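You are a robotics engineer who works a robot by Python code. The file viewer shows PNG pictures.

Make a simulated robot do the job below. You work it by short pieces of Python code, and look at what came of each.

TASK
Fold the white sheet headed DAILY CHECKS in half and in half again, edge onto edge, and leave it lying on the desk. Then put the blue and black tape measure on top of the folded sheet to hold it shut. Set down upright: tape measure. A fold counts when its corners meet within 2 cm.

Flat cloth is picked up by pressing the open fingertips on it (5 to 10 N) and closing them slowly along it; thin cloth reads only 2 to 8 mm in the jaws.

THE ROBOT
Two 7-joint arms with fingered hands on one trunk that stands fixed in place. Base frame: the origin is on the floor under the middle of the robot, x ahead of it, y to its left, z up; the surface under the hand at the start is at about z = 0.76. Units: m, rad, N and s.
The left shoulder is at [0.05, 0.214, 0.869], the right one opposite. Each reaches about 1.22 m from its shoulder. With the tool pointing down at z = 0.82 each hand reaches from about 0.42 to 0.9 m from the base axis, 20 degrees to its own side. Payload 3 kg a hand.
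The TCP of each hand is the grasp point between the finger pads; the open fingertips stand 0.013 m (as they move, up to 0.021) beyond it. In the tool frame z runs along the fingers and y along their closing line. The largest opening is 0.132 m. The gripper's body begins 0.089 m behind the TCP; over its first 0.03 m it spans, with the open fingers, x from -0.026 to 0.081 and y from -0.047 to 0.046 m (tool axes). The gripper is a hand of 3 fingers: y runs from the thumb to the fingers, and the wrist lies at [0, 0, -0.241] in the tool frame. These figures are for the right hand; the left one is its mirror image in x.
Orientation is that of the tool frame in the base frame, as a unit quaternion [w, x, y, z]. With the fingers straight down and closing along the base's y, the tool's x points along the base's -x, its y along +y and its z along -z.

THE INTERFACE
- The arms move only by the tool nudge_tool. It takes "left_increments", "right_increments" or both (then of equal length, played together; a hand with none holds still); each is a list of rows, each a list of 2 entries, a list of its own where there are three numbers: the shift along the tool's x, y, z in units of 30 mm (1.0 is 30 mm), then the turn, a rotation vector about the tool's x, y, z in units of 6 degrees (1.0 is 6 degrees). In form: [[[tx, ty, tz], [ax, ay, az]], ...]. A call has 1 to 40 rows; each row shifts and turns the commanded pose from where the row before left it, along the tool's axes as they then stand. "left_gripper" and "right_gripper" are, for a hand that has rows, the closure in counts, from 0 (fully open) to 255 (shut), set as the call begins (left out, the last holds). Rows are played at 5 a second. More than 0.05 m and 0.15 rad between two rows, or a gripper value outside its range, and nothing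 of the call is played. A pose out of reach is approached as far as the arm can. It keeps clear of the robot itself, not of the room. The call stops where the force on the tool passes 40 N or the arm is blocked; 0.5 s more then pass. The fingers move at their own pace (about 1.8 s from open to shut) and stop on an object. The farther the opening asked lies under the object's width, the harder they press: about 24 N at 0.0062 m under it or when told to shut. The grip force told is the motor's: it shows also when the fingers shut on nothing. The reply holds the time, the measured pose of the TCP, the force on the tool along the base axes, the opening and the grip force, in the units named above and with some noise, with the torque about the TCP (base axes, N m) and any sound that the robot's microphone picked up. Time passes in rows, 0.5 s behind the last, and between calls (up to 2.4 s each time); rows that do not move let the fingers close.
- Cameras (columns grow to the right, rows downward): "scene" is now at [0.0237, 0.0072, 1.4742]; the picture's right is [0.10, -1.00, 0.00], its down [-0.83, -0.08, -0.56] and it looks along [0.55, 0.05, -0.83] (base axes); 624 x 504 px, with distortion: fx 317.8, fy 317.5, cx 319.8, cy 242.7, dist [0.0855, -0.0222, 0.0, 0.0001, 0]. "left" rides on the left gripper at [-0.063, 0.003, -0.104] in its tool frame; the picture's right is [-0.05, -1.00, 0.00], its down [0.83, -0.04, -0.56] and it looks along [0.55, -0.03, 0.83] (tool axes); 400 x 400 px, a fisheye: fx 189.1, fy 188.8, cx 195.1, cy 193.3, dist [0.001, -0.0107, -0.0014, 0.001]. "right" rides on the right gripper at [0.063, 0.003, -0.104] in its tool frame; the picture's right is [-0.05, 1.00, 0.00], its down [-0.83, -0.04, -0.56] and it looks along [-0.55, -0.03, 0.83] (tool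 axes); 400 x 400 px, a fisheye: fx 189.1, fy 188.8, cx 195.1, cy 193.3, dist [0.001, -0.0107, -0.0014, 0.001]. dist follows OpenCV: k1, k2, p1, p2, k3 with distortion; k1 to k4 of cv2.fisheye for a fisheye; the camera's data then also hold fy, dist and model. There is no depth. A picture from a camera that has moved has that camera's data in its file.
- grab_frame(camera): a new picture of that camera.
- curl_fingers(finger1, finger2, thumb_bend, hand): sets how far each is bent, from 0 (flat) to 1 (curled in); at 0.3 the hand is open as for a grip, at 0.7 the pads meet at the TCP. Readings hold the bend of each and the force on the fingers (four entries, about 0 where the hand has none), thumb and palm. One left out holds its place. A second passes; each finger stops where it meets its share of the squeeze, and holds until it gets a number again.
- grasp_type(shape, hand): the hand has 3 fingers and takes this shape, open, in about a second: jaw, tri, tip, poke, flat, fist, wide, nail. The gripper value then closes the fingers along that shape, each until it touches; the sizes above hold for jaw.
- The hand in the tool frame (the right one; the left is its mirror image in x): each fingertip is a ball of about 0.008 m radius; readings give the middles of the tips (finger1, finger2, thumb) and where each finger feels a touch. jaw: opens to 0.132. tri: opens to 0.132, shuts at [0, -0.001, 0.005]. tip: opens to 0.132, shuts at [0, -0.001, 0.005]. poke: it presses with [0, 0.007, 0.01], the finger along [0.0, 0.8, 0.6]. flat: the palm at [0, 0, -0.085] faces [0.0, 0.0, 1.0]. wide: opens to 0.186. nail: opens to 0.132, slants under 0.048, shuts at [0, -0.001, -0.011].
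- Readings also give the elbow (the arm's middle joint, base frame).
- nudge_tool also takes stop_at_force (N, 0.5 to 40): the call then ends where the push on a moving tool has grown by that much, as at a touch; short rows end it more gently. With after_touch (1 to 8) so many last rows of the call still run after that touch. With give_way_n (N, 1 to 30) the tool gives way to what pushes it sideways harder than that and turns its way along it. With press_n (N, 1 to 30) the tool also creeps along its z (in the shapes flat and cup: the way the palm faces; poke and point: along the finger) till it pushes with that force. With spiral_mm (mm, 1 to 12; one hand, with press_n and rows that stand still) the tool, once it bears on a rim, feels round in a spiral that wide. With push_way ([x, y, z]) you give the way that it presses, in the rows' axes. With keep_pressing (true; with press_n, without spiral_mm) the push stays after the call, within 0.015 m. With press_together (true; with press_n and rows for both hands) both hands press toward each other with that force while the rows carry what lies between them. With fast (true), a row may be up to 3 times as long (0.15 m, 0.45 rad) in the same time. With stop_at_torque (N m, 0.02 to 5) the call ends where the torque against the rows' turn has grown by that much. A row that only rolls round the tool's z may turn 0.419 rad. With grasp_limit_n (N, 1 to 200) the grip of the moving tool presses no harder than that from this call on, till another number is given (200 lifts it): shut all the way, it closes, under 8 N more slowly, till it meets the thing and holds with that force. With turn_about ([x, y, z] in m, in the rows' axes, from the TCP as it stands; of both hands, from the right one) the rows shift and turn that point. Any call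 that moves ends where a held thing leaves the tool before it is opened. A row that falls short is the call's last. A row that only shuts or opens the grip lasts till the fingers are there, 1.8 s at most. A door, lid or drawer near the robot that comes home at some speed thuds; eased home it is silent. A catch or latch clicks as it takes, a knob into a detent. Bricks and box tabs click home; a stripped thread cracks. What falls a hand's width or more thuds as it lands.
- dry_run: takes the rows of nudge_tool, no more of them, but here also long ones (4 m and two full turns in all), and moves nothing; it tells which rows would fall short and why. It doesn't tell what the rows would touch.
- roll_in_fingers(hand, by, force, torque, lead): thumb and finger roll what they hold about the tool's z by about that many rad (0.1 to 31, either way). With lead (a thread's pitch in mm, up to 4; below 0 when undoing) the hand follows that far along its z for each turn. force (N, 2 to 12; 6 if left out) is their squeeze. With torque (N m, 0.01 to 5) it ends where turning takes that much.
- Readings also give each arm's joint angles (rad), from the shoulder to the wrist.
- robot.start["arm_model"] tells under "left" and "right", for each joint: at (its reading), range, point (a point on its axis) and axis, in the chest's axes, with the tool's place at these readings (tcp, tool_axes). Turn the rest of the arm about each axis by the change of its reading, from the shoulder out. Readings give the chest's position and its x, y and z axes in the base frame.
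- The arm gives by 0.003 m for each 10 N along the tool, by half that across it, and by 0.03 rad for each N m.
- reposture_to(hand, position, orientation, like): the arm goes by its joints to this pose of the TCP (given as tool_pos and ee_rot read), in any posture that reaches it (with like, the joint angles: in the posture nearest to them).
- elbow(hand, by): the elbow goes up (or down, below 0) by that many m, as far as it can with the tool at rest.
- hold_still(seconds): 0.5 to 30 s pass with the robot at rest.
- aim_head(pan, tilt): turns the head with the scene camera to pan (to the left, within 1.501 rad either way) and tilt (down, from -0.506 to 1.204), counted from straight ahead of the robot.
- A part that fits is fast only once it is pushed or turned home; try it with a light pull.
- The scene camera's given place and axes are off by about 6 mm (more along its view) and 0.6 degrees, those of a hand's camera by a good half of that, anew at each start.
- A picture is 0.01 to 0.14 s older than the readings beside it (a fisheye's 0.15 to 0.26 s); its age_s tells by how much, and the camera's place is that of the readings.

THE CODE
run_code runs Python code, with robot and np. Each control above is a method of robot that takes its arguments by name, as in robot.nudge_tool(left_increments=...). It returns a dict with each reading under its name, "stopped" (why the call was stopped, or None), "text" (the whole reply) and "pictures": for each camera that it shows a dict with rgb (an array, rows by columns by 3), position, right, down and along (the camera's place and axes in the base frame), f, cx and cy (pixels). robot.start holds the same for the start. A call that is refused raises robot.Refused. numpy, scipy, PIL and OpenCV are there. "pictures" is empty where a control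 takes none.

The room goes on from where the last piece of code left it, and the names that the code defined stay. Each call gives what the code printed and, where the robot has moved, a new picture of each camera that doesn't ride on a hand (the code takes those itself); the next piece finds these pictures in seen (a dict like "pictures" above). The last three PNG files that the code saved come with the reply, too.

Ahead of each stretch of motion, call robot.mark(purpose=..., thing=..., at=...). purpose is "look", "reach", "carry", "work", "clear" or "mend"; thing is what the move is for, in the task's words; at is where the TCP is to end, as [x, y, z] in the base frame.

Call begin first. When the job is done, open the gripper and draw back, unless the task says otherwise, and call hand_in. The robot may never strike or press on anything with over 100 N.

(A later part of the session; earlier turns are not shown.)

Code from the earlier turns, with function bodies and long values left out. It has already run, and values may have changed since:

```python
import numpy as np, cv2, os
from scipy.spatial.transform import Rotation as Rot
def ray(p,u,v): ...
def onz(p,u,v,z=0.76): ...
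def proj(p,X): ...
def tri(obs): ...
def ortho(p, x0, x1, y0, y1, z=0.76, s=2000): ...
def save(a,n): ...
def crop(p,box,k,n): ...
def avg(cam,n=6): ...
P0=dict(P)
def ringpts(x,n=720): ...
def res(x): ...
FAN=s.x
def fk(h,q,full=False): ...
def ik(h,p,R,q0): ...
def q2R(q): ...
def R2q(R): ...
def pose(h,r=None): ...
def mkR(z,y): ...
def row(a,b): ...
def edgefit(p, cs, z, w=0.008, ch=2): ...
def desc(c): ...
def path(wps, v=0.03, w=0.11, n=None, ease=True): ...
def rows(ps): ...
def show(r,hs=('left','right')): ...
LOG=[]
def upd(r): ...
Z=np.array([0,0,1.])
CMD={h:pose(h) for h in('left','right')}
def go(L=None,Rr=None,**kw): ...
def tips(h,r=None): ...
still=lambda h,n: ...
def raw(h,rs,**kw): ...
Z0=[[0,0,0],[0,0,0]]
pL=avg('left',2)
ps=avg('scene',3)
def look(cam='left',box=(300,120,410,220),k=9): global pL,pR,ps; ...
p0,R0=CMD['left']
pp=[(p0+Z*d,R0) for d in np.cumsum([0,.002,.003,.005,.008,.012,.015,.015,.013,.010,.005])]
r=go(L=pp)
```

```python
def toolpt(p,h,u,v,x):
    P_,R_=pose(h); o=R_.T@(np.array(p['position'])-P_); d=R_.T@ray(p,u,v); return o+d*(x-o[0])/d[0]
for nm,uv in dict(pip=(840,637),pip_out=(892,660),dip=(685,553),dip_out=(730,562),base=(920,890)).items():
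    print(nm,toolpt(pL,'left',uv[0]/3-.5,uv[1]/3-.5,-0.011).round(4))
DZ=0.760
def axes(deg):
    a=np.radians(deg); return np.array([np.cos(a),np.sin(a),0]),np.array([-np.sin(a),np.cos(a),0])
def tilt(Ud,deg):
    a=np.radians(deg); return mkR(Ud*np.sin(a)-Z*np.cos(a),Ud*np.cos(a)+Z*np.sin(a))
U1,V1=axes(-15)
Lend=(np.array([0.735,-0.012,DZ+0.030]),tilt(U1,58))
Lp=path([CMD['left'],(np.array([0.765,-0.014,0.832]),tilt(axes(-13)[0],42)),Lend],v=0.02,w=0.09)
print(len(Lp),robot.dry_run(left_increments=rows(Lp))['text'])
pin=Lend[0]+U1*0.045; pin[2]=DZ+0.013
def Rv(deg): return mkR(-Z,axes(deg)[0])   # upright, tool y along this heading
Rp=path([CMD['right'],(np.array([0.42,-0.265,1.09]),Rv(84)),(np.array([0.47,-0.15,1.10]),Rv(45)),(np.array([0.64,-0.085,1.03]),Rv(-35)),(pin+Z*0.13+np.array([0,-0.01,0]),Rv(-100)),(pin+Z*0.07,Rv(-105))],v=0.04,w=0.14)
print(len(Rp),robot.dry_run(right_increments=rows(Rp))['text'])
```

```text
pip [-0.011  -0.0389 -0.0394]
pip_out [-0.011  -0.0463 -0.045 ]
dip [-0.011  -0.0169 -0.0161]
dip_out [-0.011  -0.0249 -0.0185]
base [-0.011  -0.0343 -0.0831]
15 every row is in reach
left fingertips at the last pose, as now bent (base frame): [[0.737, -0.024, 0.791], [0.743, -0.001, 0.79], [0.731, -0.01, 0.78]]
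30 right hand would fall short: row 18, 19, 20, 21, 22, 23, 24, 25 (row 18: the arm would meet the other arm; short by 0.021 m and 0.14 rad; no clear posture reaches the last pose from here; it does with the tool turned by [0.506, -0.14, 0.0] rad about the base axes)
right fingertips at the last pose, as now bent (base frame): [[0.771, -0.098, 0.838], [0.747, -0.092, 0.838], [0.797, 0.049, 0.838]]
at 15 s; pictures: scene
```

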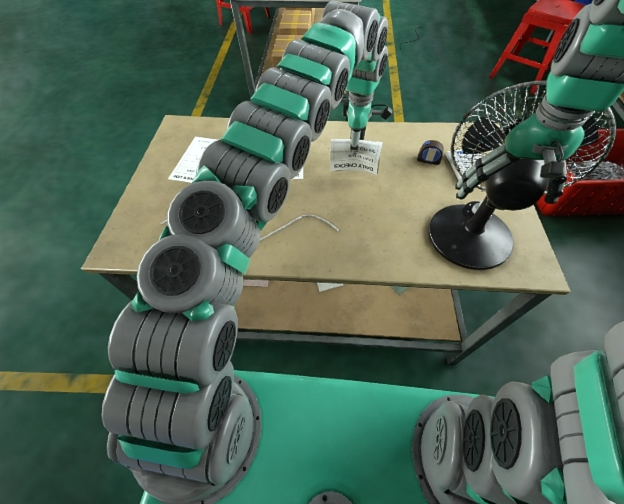

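```python
def both(L,Rr):
    a,b=rows(L),rows(Rr); n=max(len(a),len(b)); return dict(left_increments=a+[Z0]*(n-len(a)),right_increments=b+[Z0]*(n-len(b)))
print(robot.dry_run(**both(Lp,Rp+[(pin,Rv(-105))]))['text'])
# clearance of the right hand from the fan along the way
def fanpts():
    c=FAN[:3];n=np.array([np.cos(FAN[4]),np.sin(FAN[4]),0]);o=[]
    for d,rr in((-0.06,0.07),(-0.04,0.115),(0,0.135),(0.04,0.115),(0.06,0.07),(-0.07,0.05),(-0.1,0.05),(-0.13,0.045),(-0.14,0.02)):
        o.append(ringpts(np.r_[c+n*d,rr,FAN[4],0],60))
    return np.vstack(o)
FP=fanpts()
def handpts(h,p,R,w=0.075):
    s=1 if h=='right' else -1
    sp=[((0,w,0.005),.018),((0,-w,0.005),.01),((0,w,-0.04),.02),((0,-w,-0.04),.012),((0,.025,-0.11),.03),((0,-.025,-0.11),.03),((s*0.065,0,-0.11),.025),((0,0,-0.16),.04),((0,0,-0.21),.06),((0,0,-0.26),.06)]
    return [(p+R@np.array(a),r) for a,r in sp]
def clr(h,pp,w=0.075): return [round(float(min(np.min(np.linalg.norm(FP-c,axis=1))-r for c,r in handpts(h,p,R,w))),3) for p,R in pp]
print(clr('right',Rp))
uv=proj(P0['right'],FP); im=P0['right']['rgb'].copy(); im=cv2.resize(im,None,fx=2.5,fy=2.5)
for u,v in uv: cv2.circle(im,(int(u*2.5),int(v*2.5)),2,(255,0,0),-1)
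save(im,'r.png')
```

```text
every row is in reach
left fingertips at the last pose, as now bent (base frame): [[0.737, -0.024, 0.791], [0.743, -0.001, 0.79], [0.731, -0.01, 0.78]]
right fingertips at the last pose, as now bent (base frame): [[0.771, -0.098, 0.768], [0.747, -0.092, 0.768], [0.797, 0.049, 0.768]]
[-0.001, 0.006, 0.028, 0.048, 0.057, 0.065, 0.076, 0.089, 0.1, 0.109, 0.117, 0.121, 0.111, 0.102, 0.096, 0.092, 0.091, 0.093, 0.097, 0.103, 0.11, 0.12, 0.13, 0.14, 0.148, 0.156, 0.162, 0.172, 0.182, 0.185]
at 15 s; pictures: scene, r.png
```

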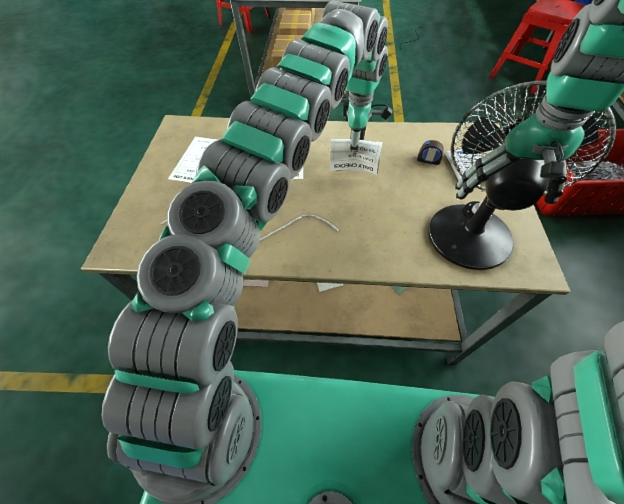

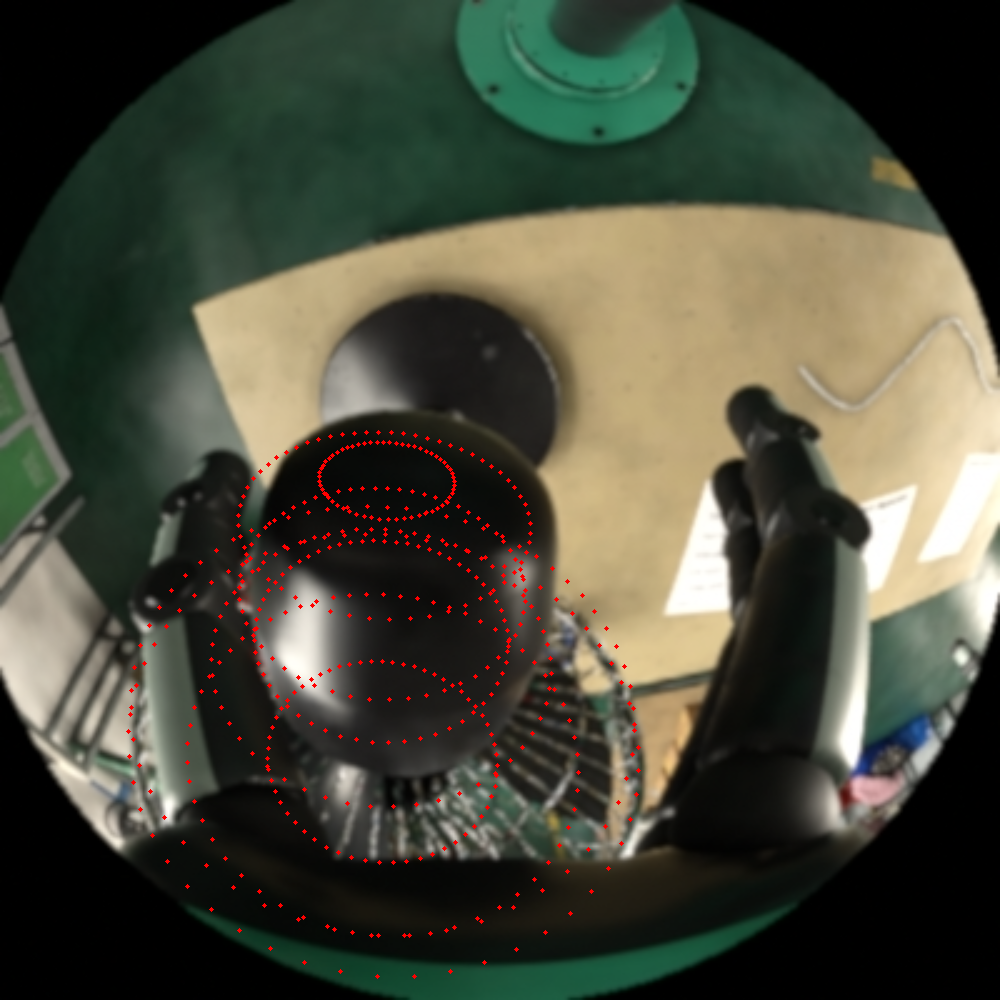

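```python
Rp=path([CMD['right'],(np.array([0.415,-0.275,1.085]),Rv(85)),(np.array([0.46,-0.15,1.10]),Rv(45)),(np.array([0.64,-0.085,1.03]),Rv(-35)),(pin+Z*0.13+np.array([0,-0.01,0]),Rv(-100)),(pin+Z*0.06,Rv(-105))],v=0.04,w=0.14)
print(clr('right',Rp)[:8]); d=robot.dry_run(**both(Lp,Rp))['text']; print(d)
if d.startswith('every'):
    robot.mark(purpose='work',thing='white sheet headed DAILY CHECKS',at=[float(x) for x in Lend[0]])
    r=go(L=Lp,Rr=Rp); show(r); look('left right',box=(290,130,410,230))
```

```text
[-0.001, 0.007, 0.031, 0.051, 0.059, 0.067, 0.079, 0.094]
every row is in reach
left fingertips at the last pose, as now bent (base frame): [[0.737, -0.024, 0.791], [0.743, -0.001, 0.79], [0.731, -0.01, 0.78]]
right fingertips at the last pose, as now bent (base frame): [[0.771, -0.099, 0.827], [0.747, -0.093, 0.827], [0.798, 0.048, 0.828]]
t 21.3 stopped None
left p [0.7334, -0.0093, 0.7866] z [ 0.816 -0.217 -0.536] y [ 0.516 -0.145  0.844] F [-0.1, -1.1, 0.5] T [0.02, 0.01, -0.01] w 0.001 g 7.1 
   ff [0.0, 0.0, 0.0, 0.0, 0.0, 0.1] tips [[-0.0116, 0.0067, 0.0031], [0.0125, 0.0059, 0.0043], [-0.0003, -0.0065, 0.0026]] bend [0.71, 0.71, 0.71] 
   q [-0.353, 0.269, 0.005, 0.552, 0.098, -0.293, -0.031] elbow [0.4419, 0.0699, 1.1862]
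right p [0.7788, -0.0241, 0.8333] z [ 0.     0.002 -1.   ] y [-0.264 -0.965 -0.002] F [-0.2, 0.6, 1.0] T [0.01, 0.02, 0.01] w 0.1319 g 0.1 
   ff [0.1, 0.0, 0.0, 0.0, 0.1, 0.1] tips [[0.0126, 0.074, 0.0053], [-0.0124, 0.074, 0.0057], [0.0003, -0.0756, 0.0042]] bend [0.3, 0.3, 0.3] 
   q [0.065, 0.401, -0.216, 0.096, 0.15, 0.508, 2.171] elbow [0.5507, -0.1063, 1.1884]
at 21 s; pictures: scene, l.png, r.png, s.png
```

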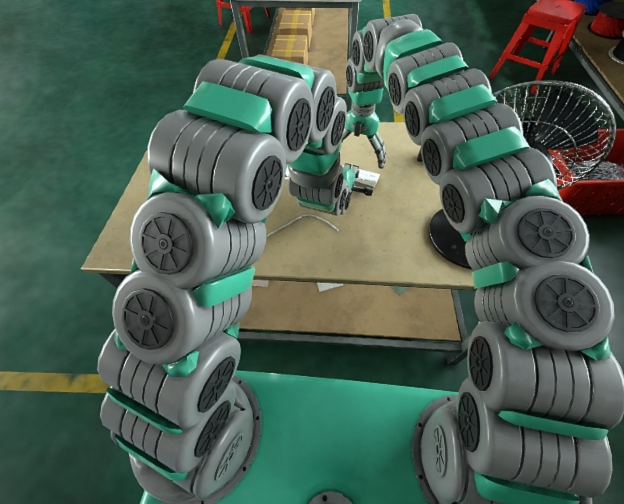

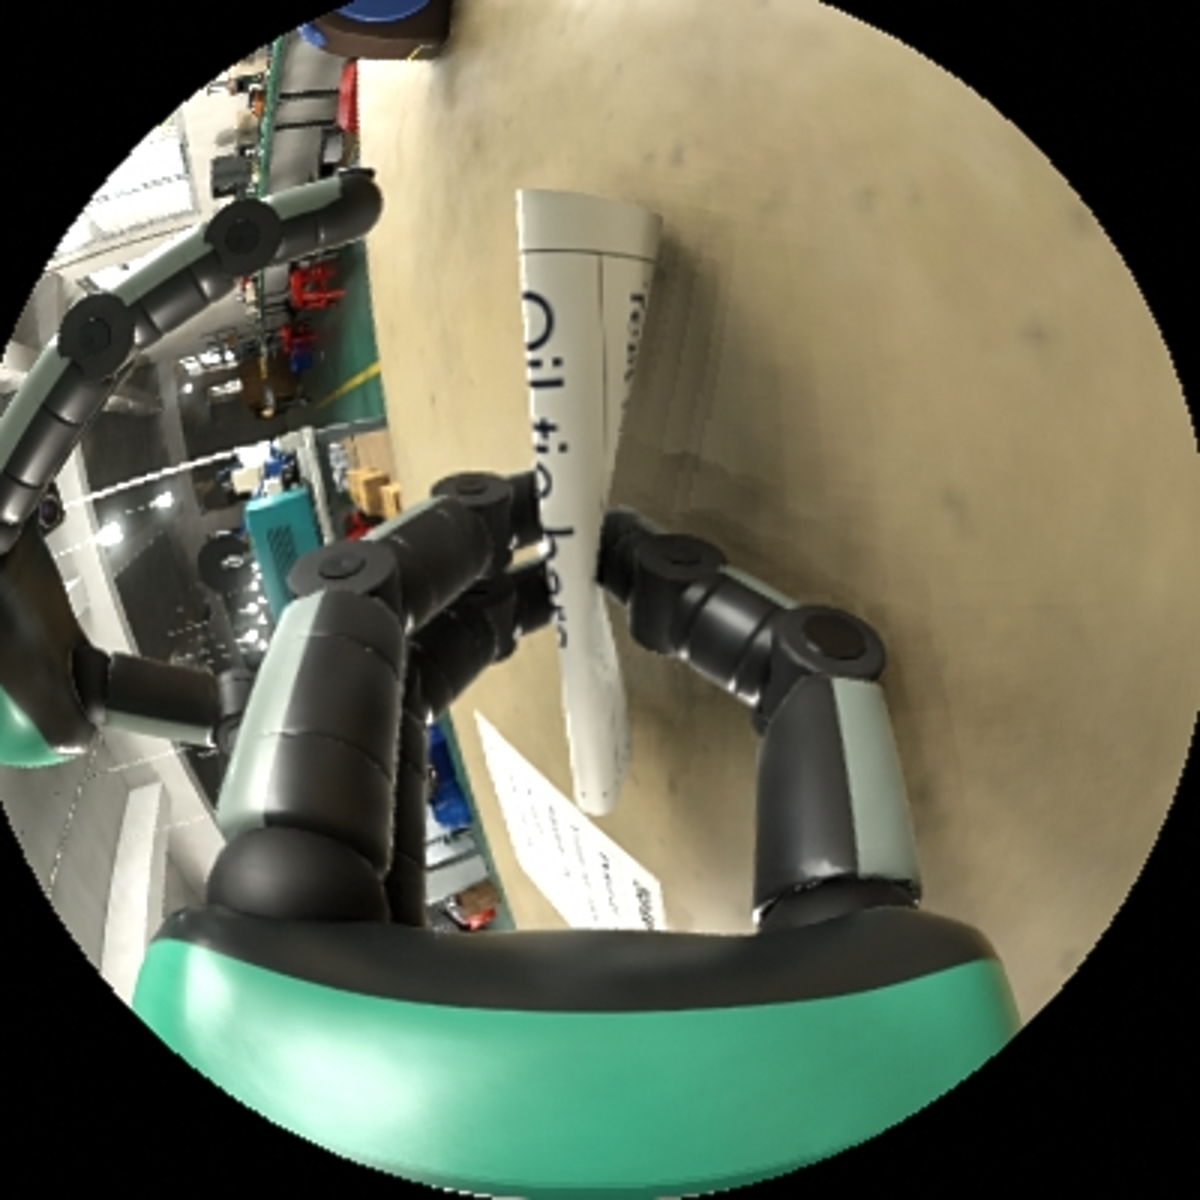

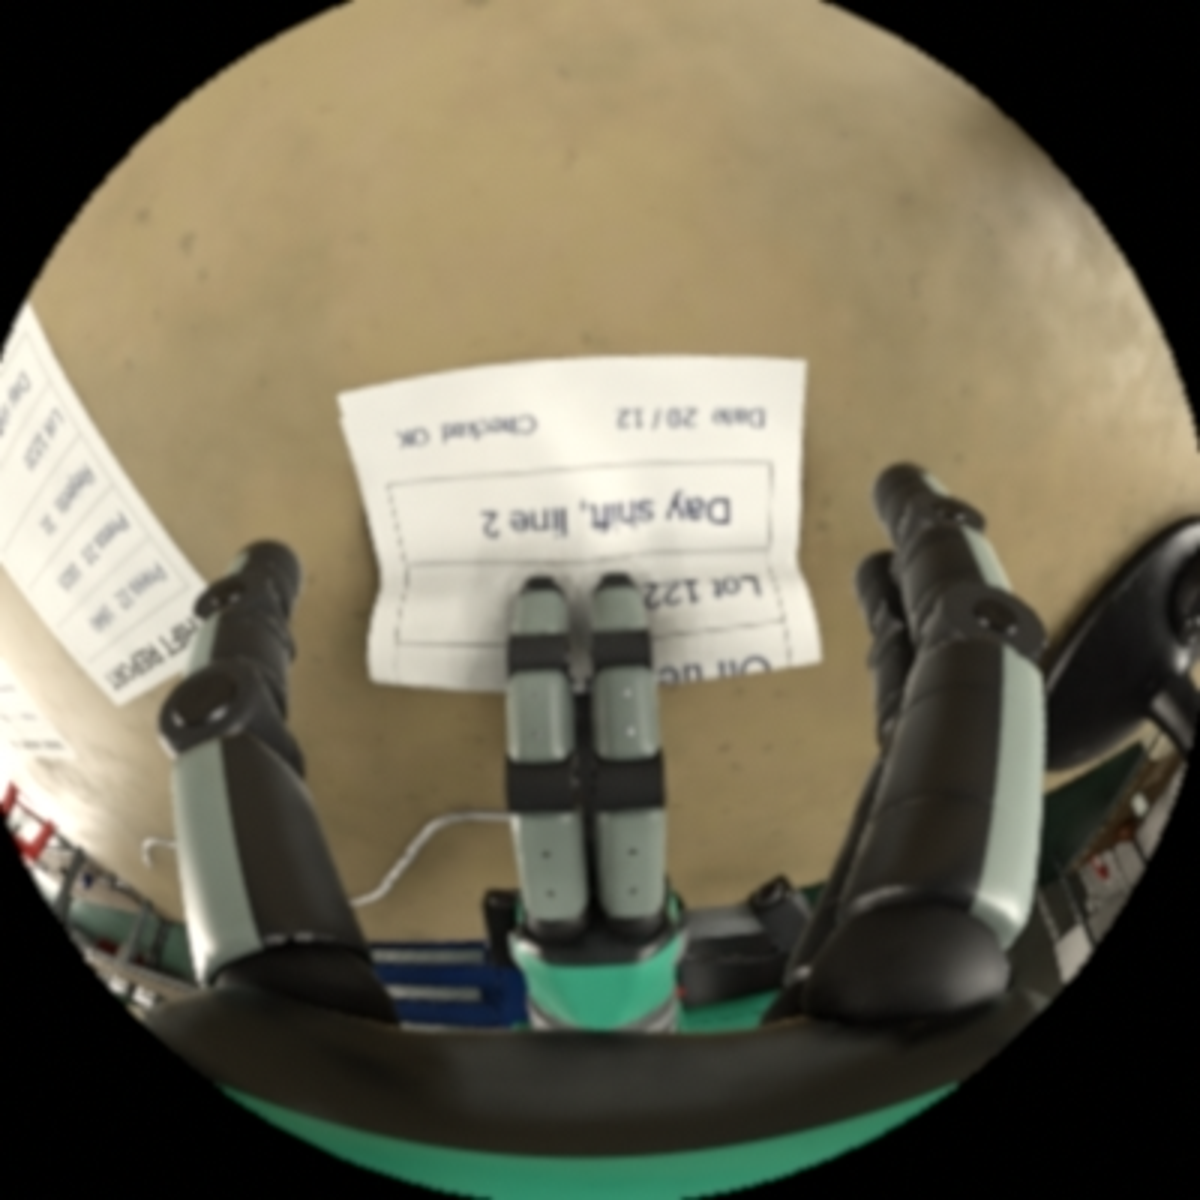

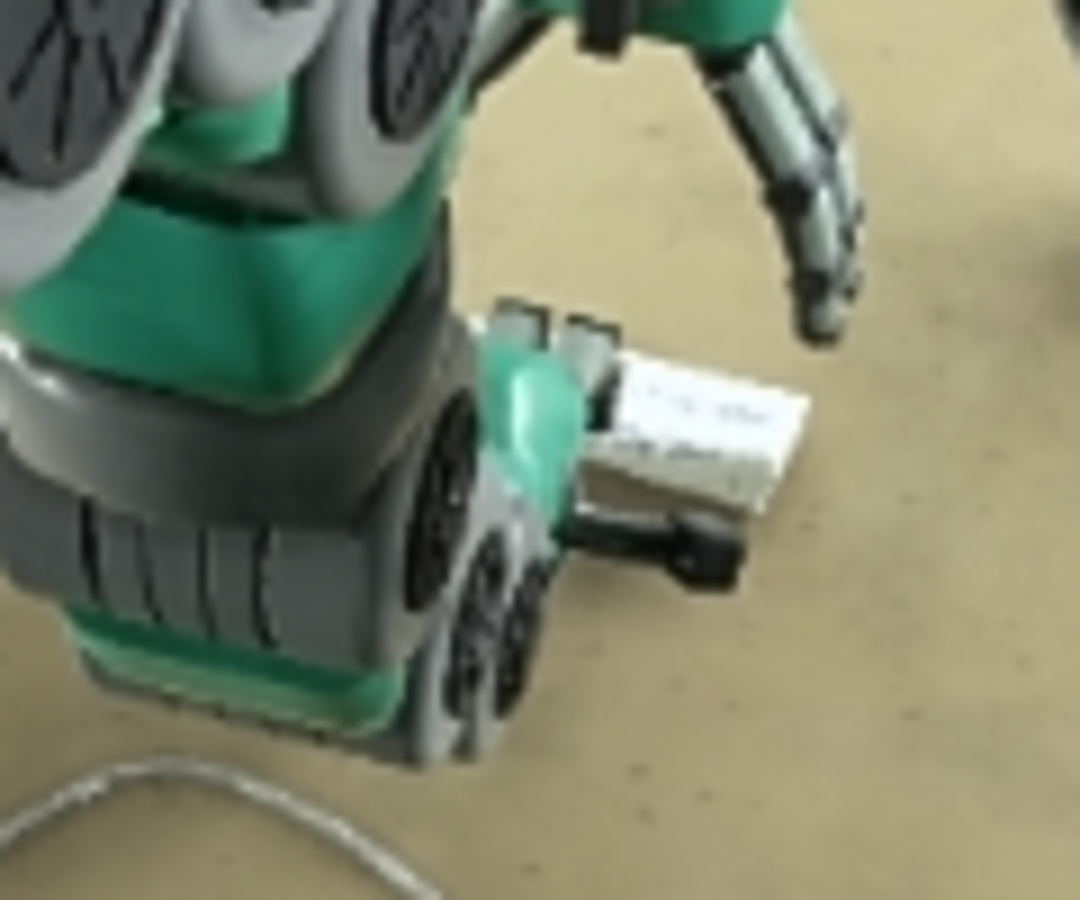

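```python
a=onz(pR,338/3-.5,395/3-.5,0.762); b=onz(pR,807/3-.5,360/3-.5,0.762); m=onz(pR,575/3-.5,357/3-.5,0.762)
print(a,b,m,np.linalg.norm(a-b),np.degrees(np.arctan2(*(a-b)[1::-1]))-90)
print(onz(ps,290+810/9-.5,130+395/9-.5,0.762))
print(proj(pR,tips('right'))*3+1, proj(pR,tips('left'))*3+1)
save(ortho(pR,0.66,0.86,-0.14,0.10,z=0.762,s=4500),'o1.png')
```

```text
[0.82541566 0.04784084 0.762     ] [ 0.78855623 -0.09995084  0.762     ] [ 0.80879586 -0.02922456  0.762     ] 0.15231874177725913 -14.003950525360892
[ 0.77552794 -0.10786212  0.762     ]
[[906.2329672  494.37982845]
 [883.7988425  582.9010734 ]
 [282.25813301 568.30282183]] [[624.77188379 602.21216799]
 [548.69763741 601.68080869]
 [589.86115002 602.85782311]]
at 21 s; pictures: o1.png
```

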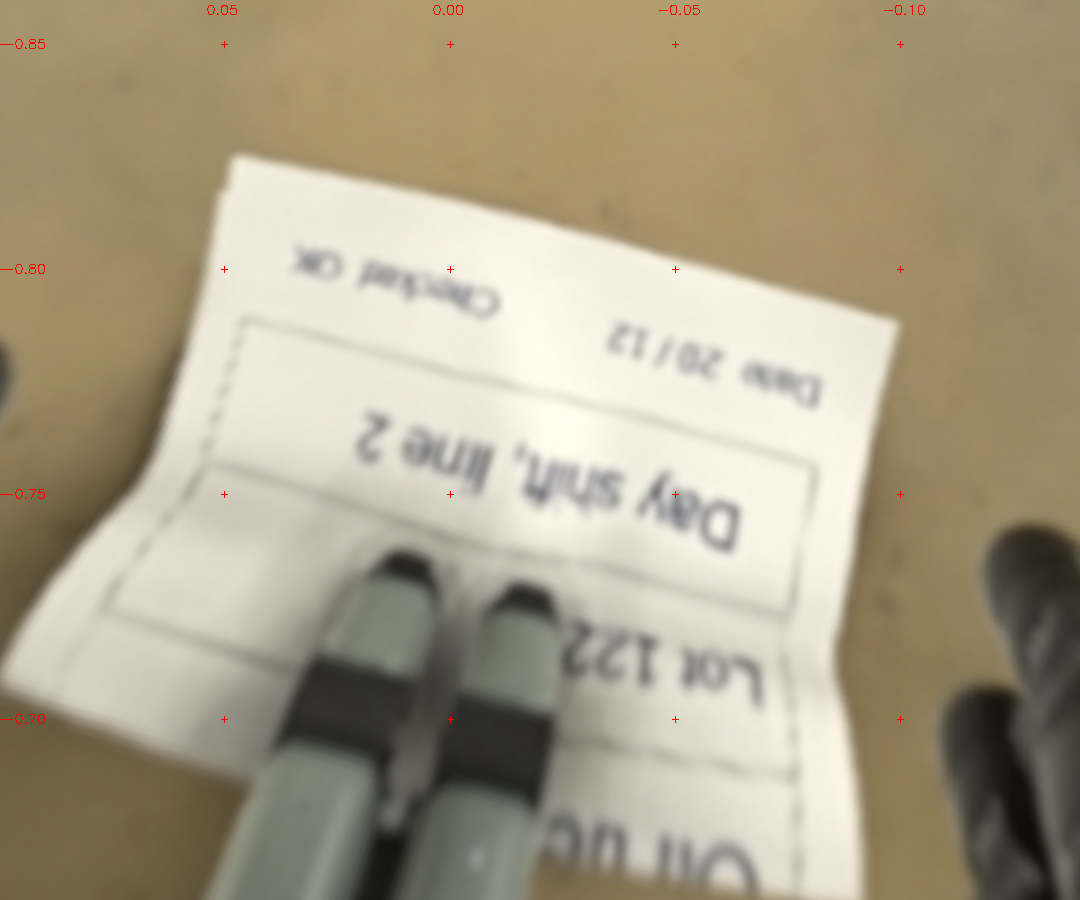

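```python
pR=avg('right',10)
def enh(a,lo,hi): return np.clip((a.astype(float)-lo)/(hi-lo)*255,0,255).astype(np.uint8)
A=cv2.resize(pR['rgb'][115:185,100:150],None,fx=14,fy=14,interpolation=cv2.INTER_CUBIC)
B=cv2.resize(pR['rgb'][110:180,235:285],None,fx=14,fy=14,interpolation=cv2.INTER_CUBIC)
save(enh(np.hstack([A,B]),100,255),'r.png')
```

```text
at 21 s; pictures: r.png
```

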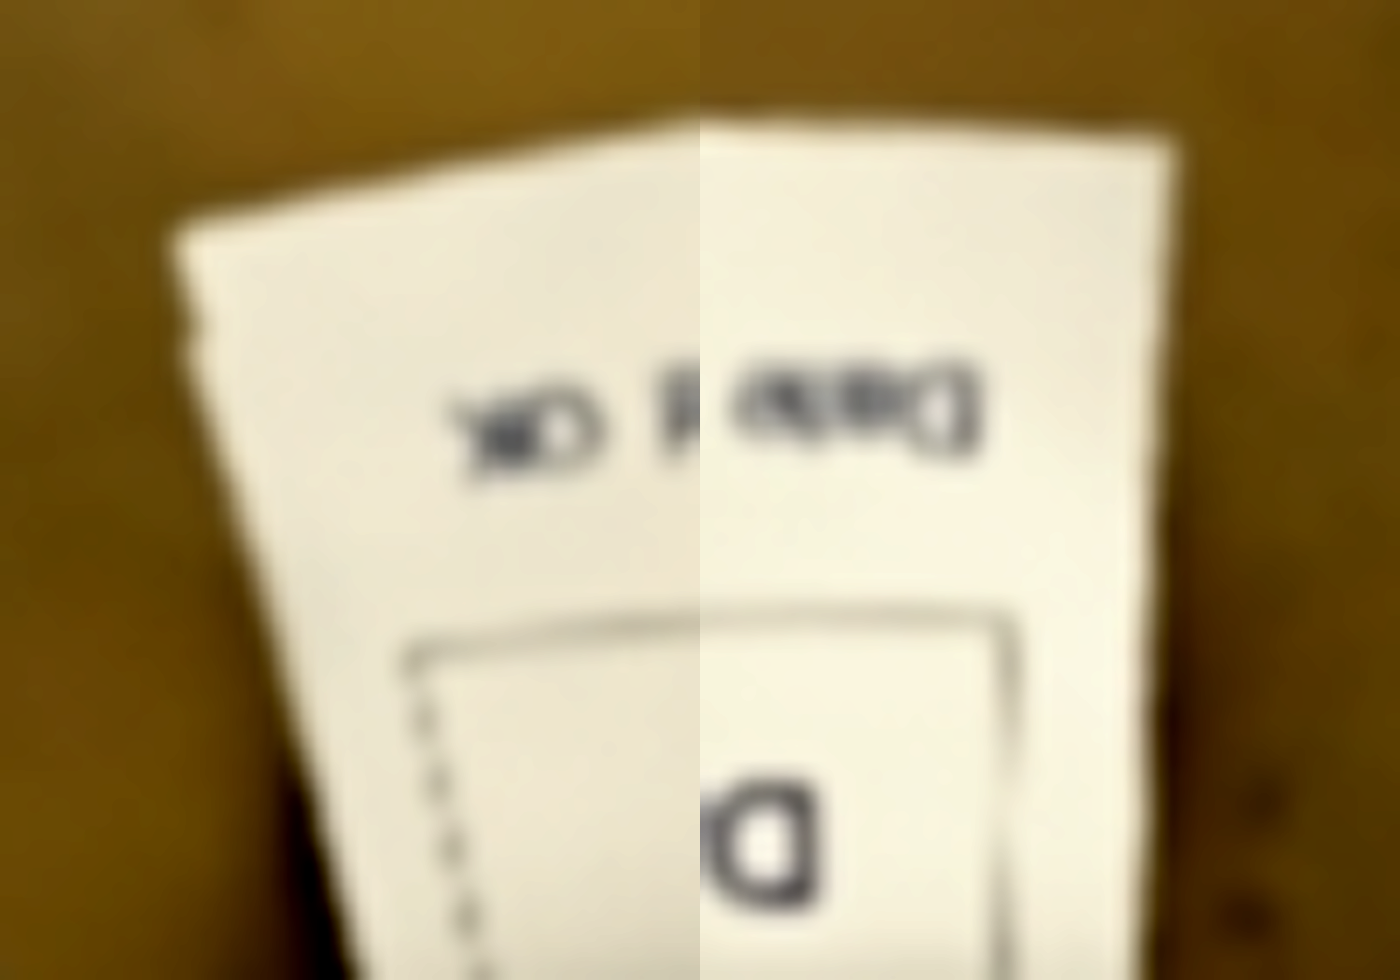

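```python
rp=[l for l in LOG if abs(l.get('t',0)-12.6)<0.05][0]
Pp,Rp_=pose('left',rp); cam=dict(pL); cam['position']=Pp+Rp_@np.array([-0.063,0.003,-0.104])
Pn,Rn=pose('left')
for k in('right','down','along'): cam[k]=Rp_@Rn.T@np.array(pL[k])
for uv in[(280,227),(910,263),(770,737)]: print((Rp_.T@(onz(cam,uv[0]/3-.5,uv[1]/3-.5,0.761)-Pp)).round(4))
U1,V1=axes(-14)
def bal(R,a=-0.011): return R@Rot.from_rotvec([a,0,0]).as_matrix()
pin=np.array([0.806,-0.0265,0.775])-U1*0.026; Rpin=bal(Rv(-104))
robot.mark(purpose='work',thing='white sheet headed DAILY CHECKS',at=[float(x) for x in pin])
pp=path([CMD['right'],(pin+Z*0.012,Rpin)],n=5)
r=go(Rr=pp,right_gripper=93); 
r=go(Rr=path([CMD['right'],(pin-Z*0.006,Rpin)],n=6,ease=False),stop_at_force=5); show(r)
look('left right',box=(290,130,410,230))
```

```text
[-0.0717  0.0685  0.0123]
[-0.0715 -0.0647  0.0106]
[ 0.0693 -0.0623  0.0102]
t 24.5 stopped stopped in row 6 (right hand): the force on the tool changed by as much as was asked; the commanded pose now lies on the row's line, as far along as the tool got
left p [0.7335, -0.0095, 0.7865] z [ 0.816 -0.217 -0.536] y [ 0.516 -0.145  0.844] F [0.4, -0.3, -0.6] T [0.03, 0.01, 0.02] w 0.001 g 7.7 
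   ff [0.0, 0.1, 0.1, 0.1, 0.1, 0.0] tips [[-0.0116, 0.0067, 0.0031], [0.0125, 0.0059, 0.0043], [-0.0003, -0.0065, 0.0026]] bend [0.71, 0.71, 0.71] 
   q [-0.354, 0.269, 0.005, 0.552, 0.099, -0.291, -0.031] elbow [0.4419, 0.0699, 1.1862]
right p [0.7803, -0.0215, 0.7736] z [ 0.001 -0.008 -1.   ] y [-0.244 -0.97   0.008] F [0.3, 0.9, 1.4] T [-0.05, -0.01, 0.01] w 0.0833 g 0.1 
   ff [0.0, 0.0, 0.1, 0.0, 0.1, 0.0] tips [[0.0116, 0.0498, 0.0055], [-0.0114, 0.0496, 0.0052], [0.0, -0.05, 0.0041]] bend [0.45, 0.45, 0.45] 
   q [0.056, 0.426, -0.22, 0.106, 0.117, 0.473, 2.168] elbow [0.5619, -0.096, 1.1475]
at 25 s; pictures: scene, l.png, r.png, s.png
```

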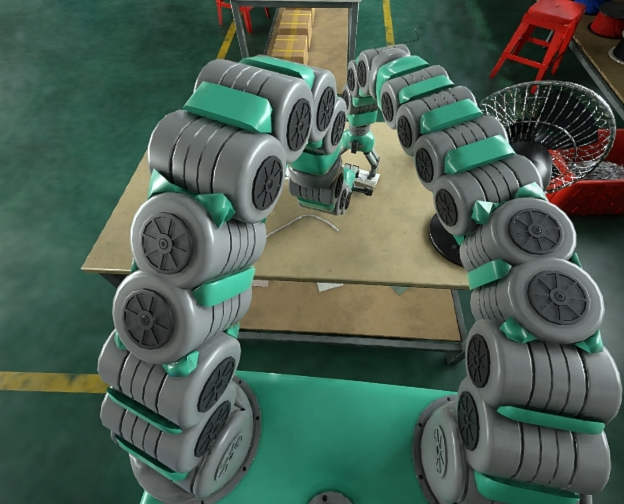

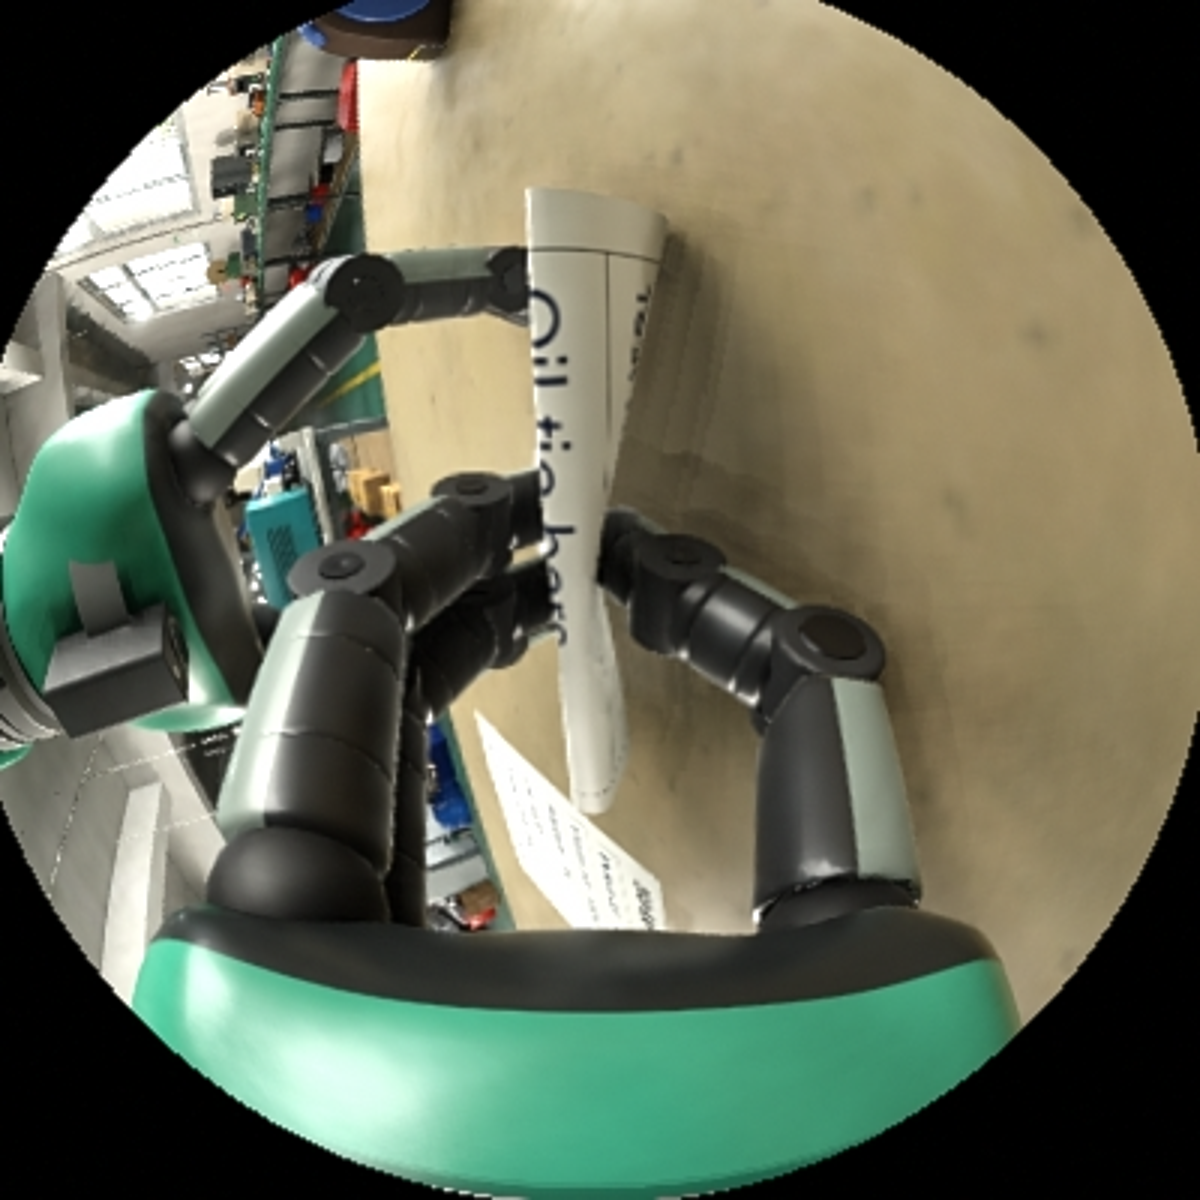

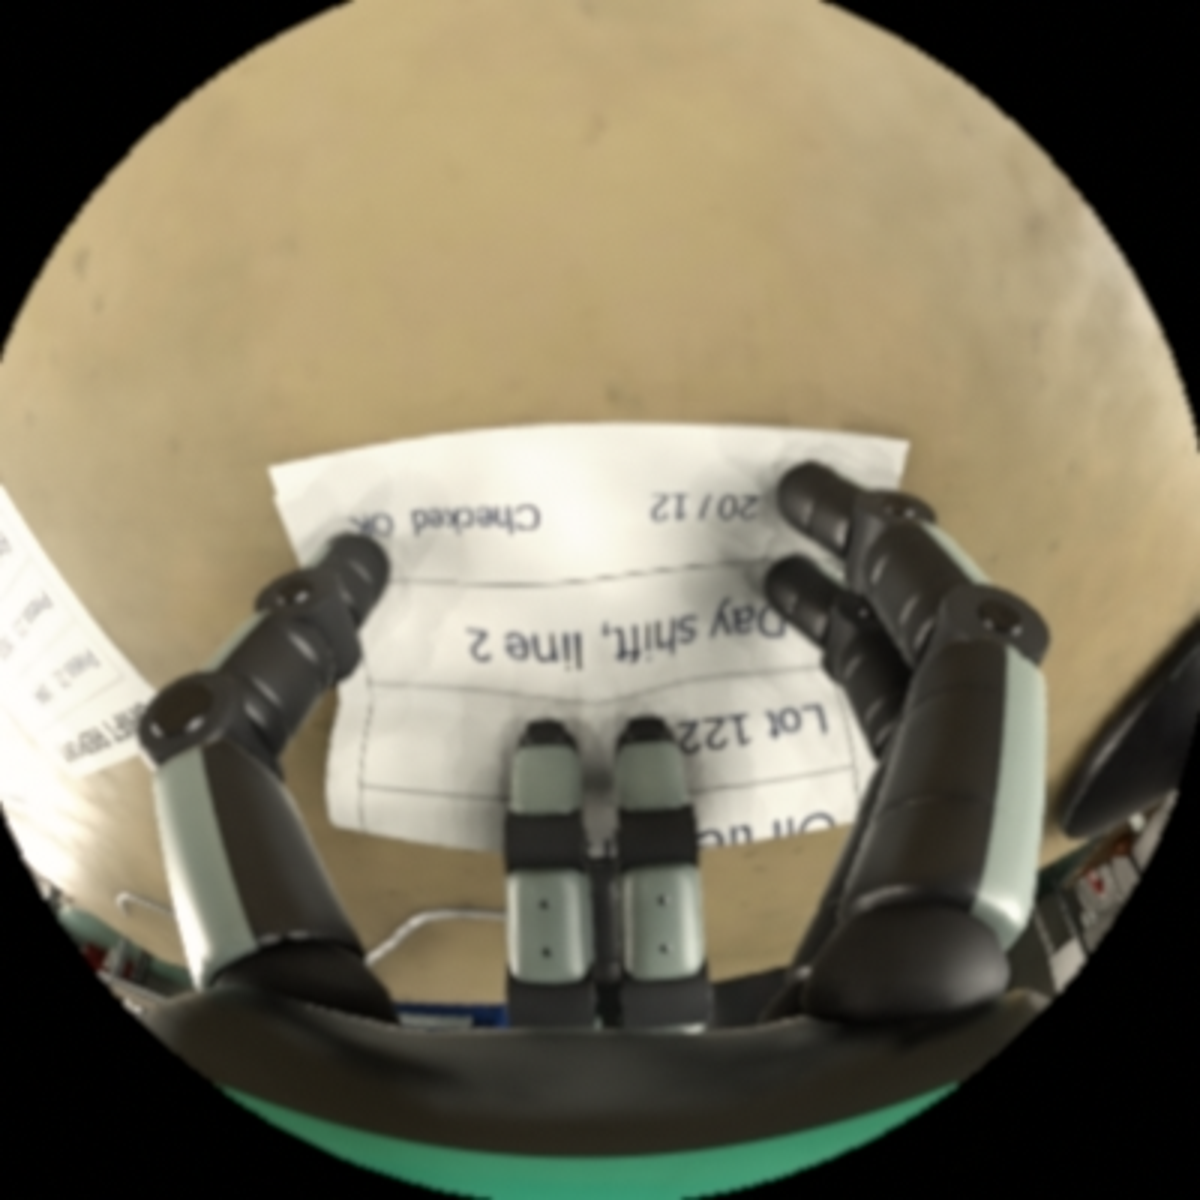

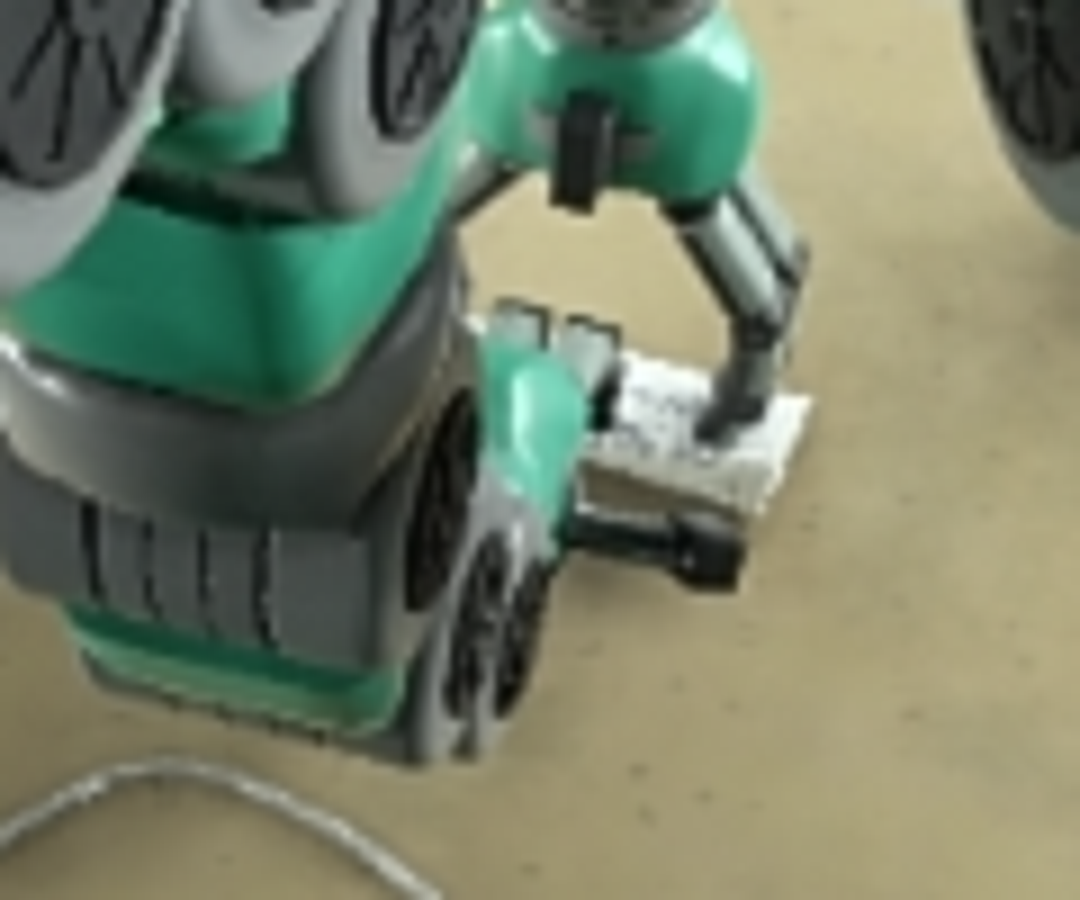

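```python
r=raw('right',[Z0]*4,press_n=7,keep_pressing=True); show(r,['right'])
p0,R0=pose('left'); CMD['left']=(p0,R0)
fold=np.array([0.806,-0.0265,DZ])-U1*0.100
Lp=path([CMD['left'],(p0-U1*0.030+Z*0.004,R0),(p0-U1*0.060+Z*0.014,tilt(U1,54)),(p0-U1*0.058+Z*0.035,tilt(U1,40)),(fold+Z*0.058-U1*0.012,tilt(U1,27))],v=0.018,w=0.09)
print(len(Lp),robot.dry_run(left_increments=rows(Lp+[(fold+Z*0.012,tilt(U1,27))]))['text'])
```

```text
t 25.5 stopped None
right p [0.7801, -0.0214, 0.7733] z [ 0.001 -0.012 -1.   ] y [-0.244 -0.97   0.012] F [0.9, 0.0, 7.3] T [-0.07, 0.0, -0.03] w 0.0832 g 0.1 
   ff [0.0, 0.1, 0.0, 0.0, 0.1, 0.1] tips [[0.0116, 0.0498, 0.0055], [-0.0114, 0.0496, 0.0052], [0.0, -0.05, 0.0041]] bend [0.45, 0.45, 0.45] 
   q [0.054, 0.424, -0.22, 0.106, 0.115, 0.473, 2.171] elbow [0.5591, -0.0975, 1.1484]
12 every row is in reach
left fingertips at the last pose, as now bent (base frame): [[0.712, -0.016, 0.772], [0.718, 0.007, 0.772], [0.705, -0.002, 0.767]]
at 26 s; pictures: scene
```

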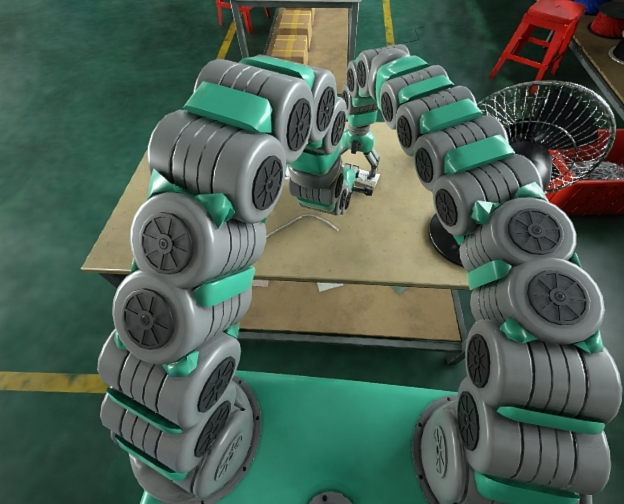

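```python
robot.mark(purpose='work',thing='white sheet headed DAILY CHECKS',at=[float(x) for x in Lp[-1][0]])
r=upd(robot.curl_fingers(finger1=0.54,finger2=0.54,thumb_bend=0.70,hand='left')); show(r)
pA=avg('right',3); pB=avg('left',2)
r=go(L=Lp); show(r); look('left right',box=(290,130,410,230))
save(np.hstack([cv2.resize(a['rgb'],None,fx=2,fy=2,interpolation=cv2.INTER_CUBIC) for a in(pA,pB)]),'s.png')
```

```text
t 26.8 stopped None
left p [0.7335, -0.0094, 0.7866] z [ 0.816 -0.217 -0.536] y [ 0.516 -0.145  0.844] F [0.3, -0.6, 0.0] T [0.01, 0.01, 0.02] w 0.012 g 0.0 
   ff [0.0, 0.0, 0.0, 0.0, 0.0, 0.0] tips [[-0.0123, 0.0153, 0.0038], [0.0129, 0.0165, 0.0039], [-0.0001, -0.0084, 0.0039]] bend [0.66, 0.66, 0.7] 
   q [-0.353, 0.269, 0.005, 0.552, 0.098, -0.291, -0.031] elbow [0.4419, 0.0699, 1.1862]
right p [0.7804, -0.0216, 0.7734] z [ 0.001 -0.008 -1.   ] y [-0.244 -0.97   0.008] F [-1.2, 0.6, 6.2] T [-0.13, 0.05, -0.05] w 0.0834 g 0.0 
   ff [0.0, 0.1, 0.0, 0.0, 0.1, 0.0] tips [[0.0116, 0.0498, 0.0055], [-0.0114, 0.0496, 0.0052], [0.0, -0.05, 0.0041]] bend [0.45, 0.45, 0.45] 
   q [0.054, 0.424, -0.22, 0.106, 0.119, 0.471, 2.168] elbow [0.5589, -0.0999, 1.1516]
t 29.4 stopped None
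left p [0.6964, -0.0004, 0.8175] z [ 0.445 -0.109 -0.889] y [ 0.862 -0.216  0.458] F [-0.5, 0.1, -0.4] T [0.02, -0.02, -0.01] w 0.0297 g 0.1 
   ff [0.0, 0.0, 0.0, 0.1, 0.0, 0.1] tips [[-0.012, 0.0345, 0.0055], [0.0118, 0.0343, 0.0051], [-0.0001, -0.0084, 0.0039]] bend [0.54, 0.54, 0.7] 
   q [-0.29, 0.223, -0.072, 0.452, 0.195, 0.063, -0.021] elbow [0.4272, 0.0629, 1.2711]
right p [0.7805, -0.0213, 0.7735] z [ 0.001 -0.01  -1.   ] y [-0.244 -0.97   0.01 ] F [-0.7, 0.9, 6.5] T [-0.01, 0.01, 0.03] w 0.0838 g 0.1 
   ff [0.1, 0.0, 0.1, 0.1, 0.1, 0.0] tips [[0.0116, 0.0498, 0.0055], [-0.0114, 0.0496, 0.0052], [0.0, -0.05, 0.0041]] bend [0.45, 0.45, 0.45] 
   q [0.054, 0.426, -0.22, 0.106, 0.117, 0.473, 2.169] elbow [0.5599, -0.0979, 1.1488]
at 29 s; pictures: scene, l.png, r.png, s.png
```

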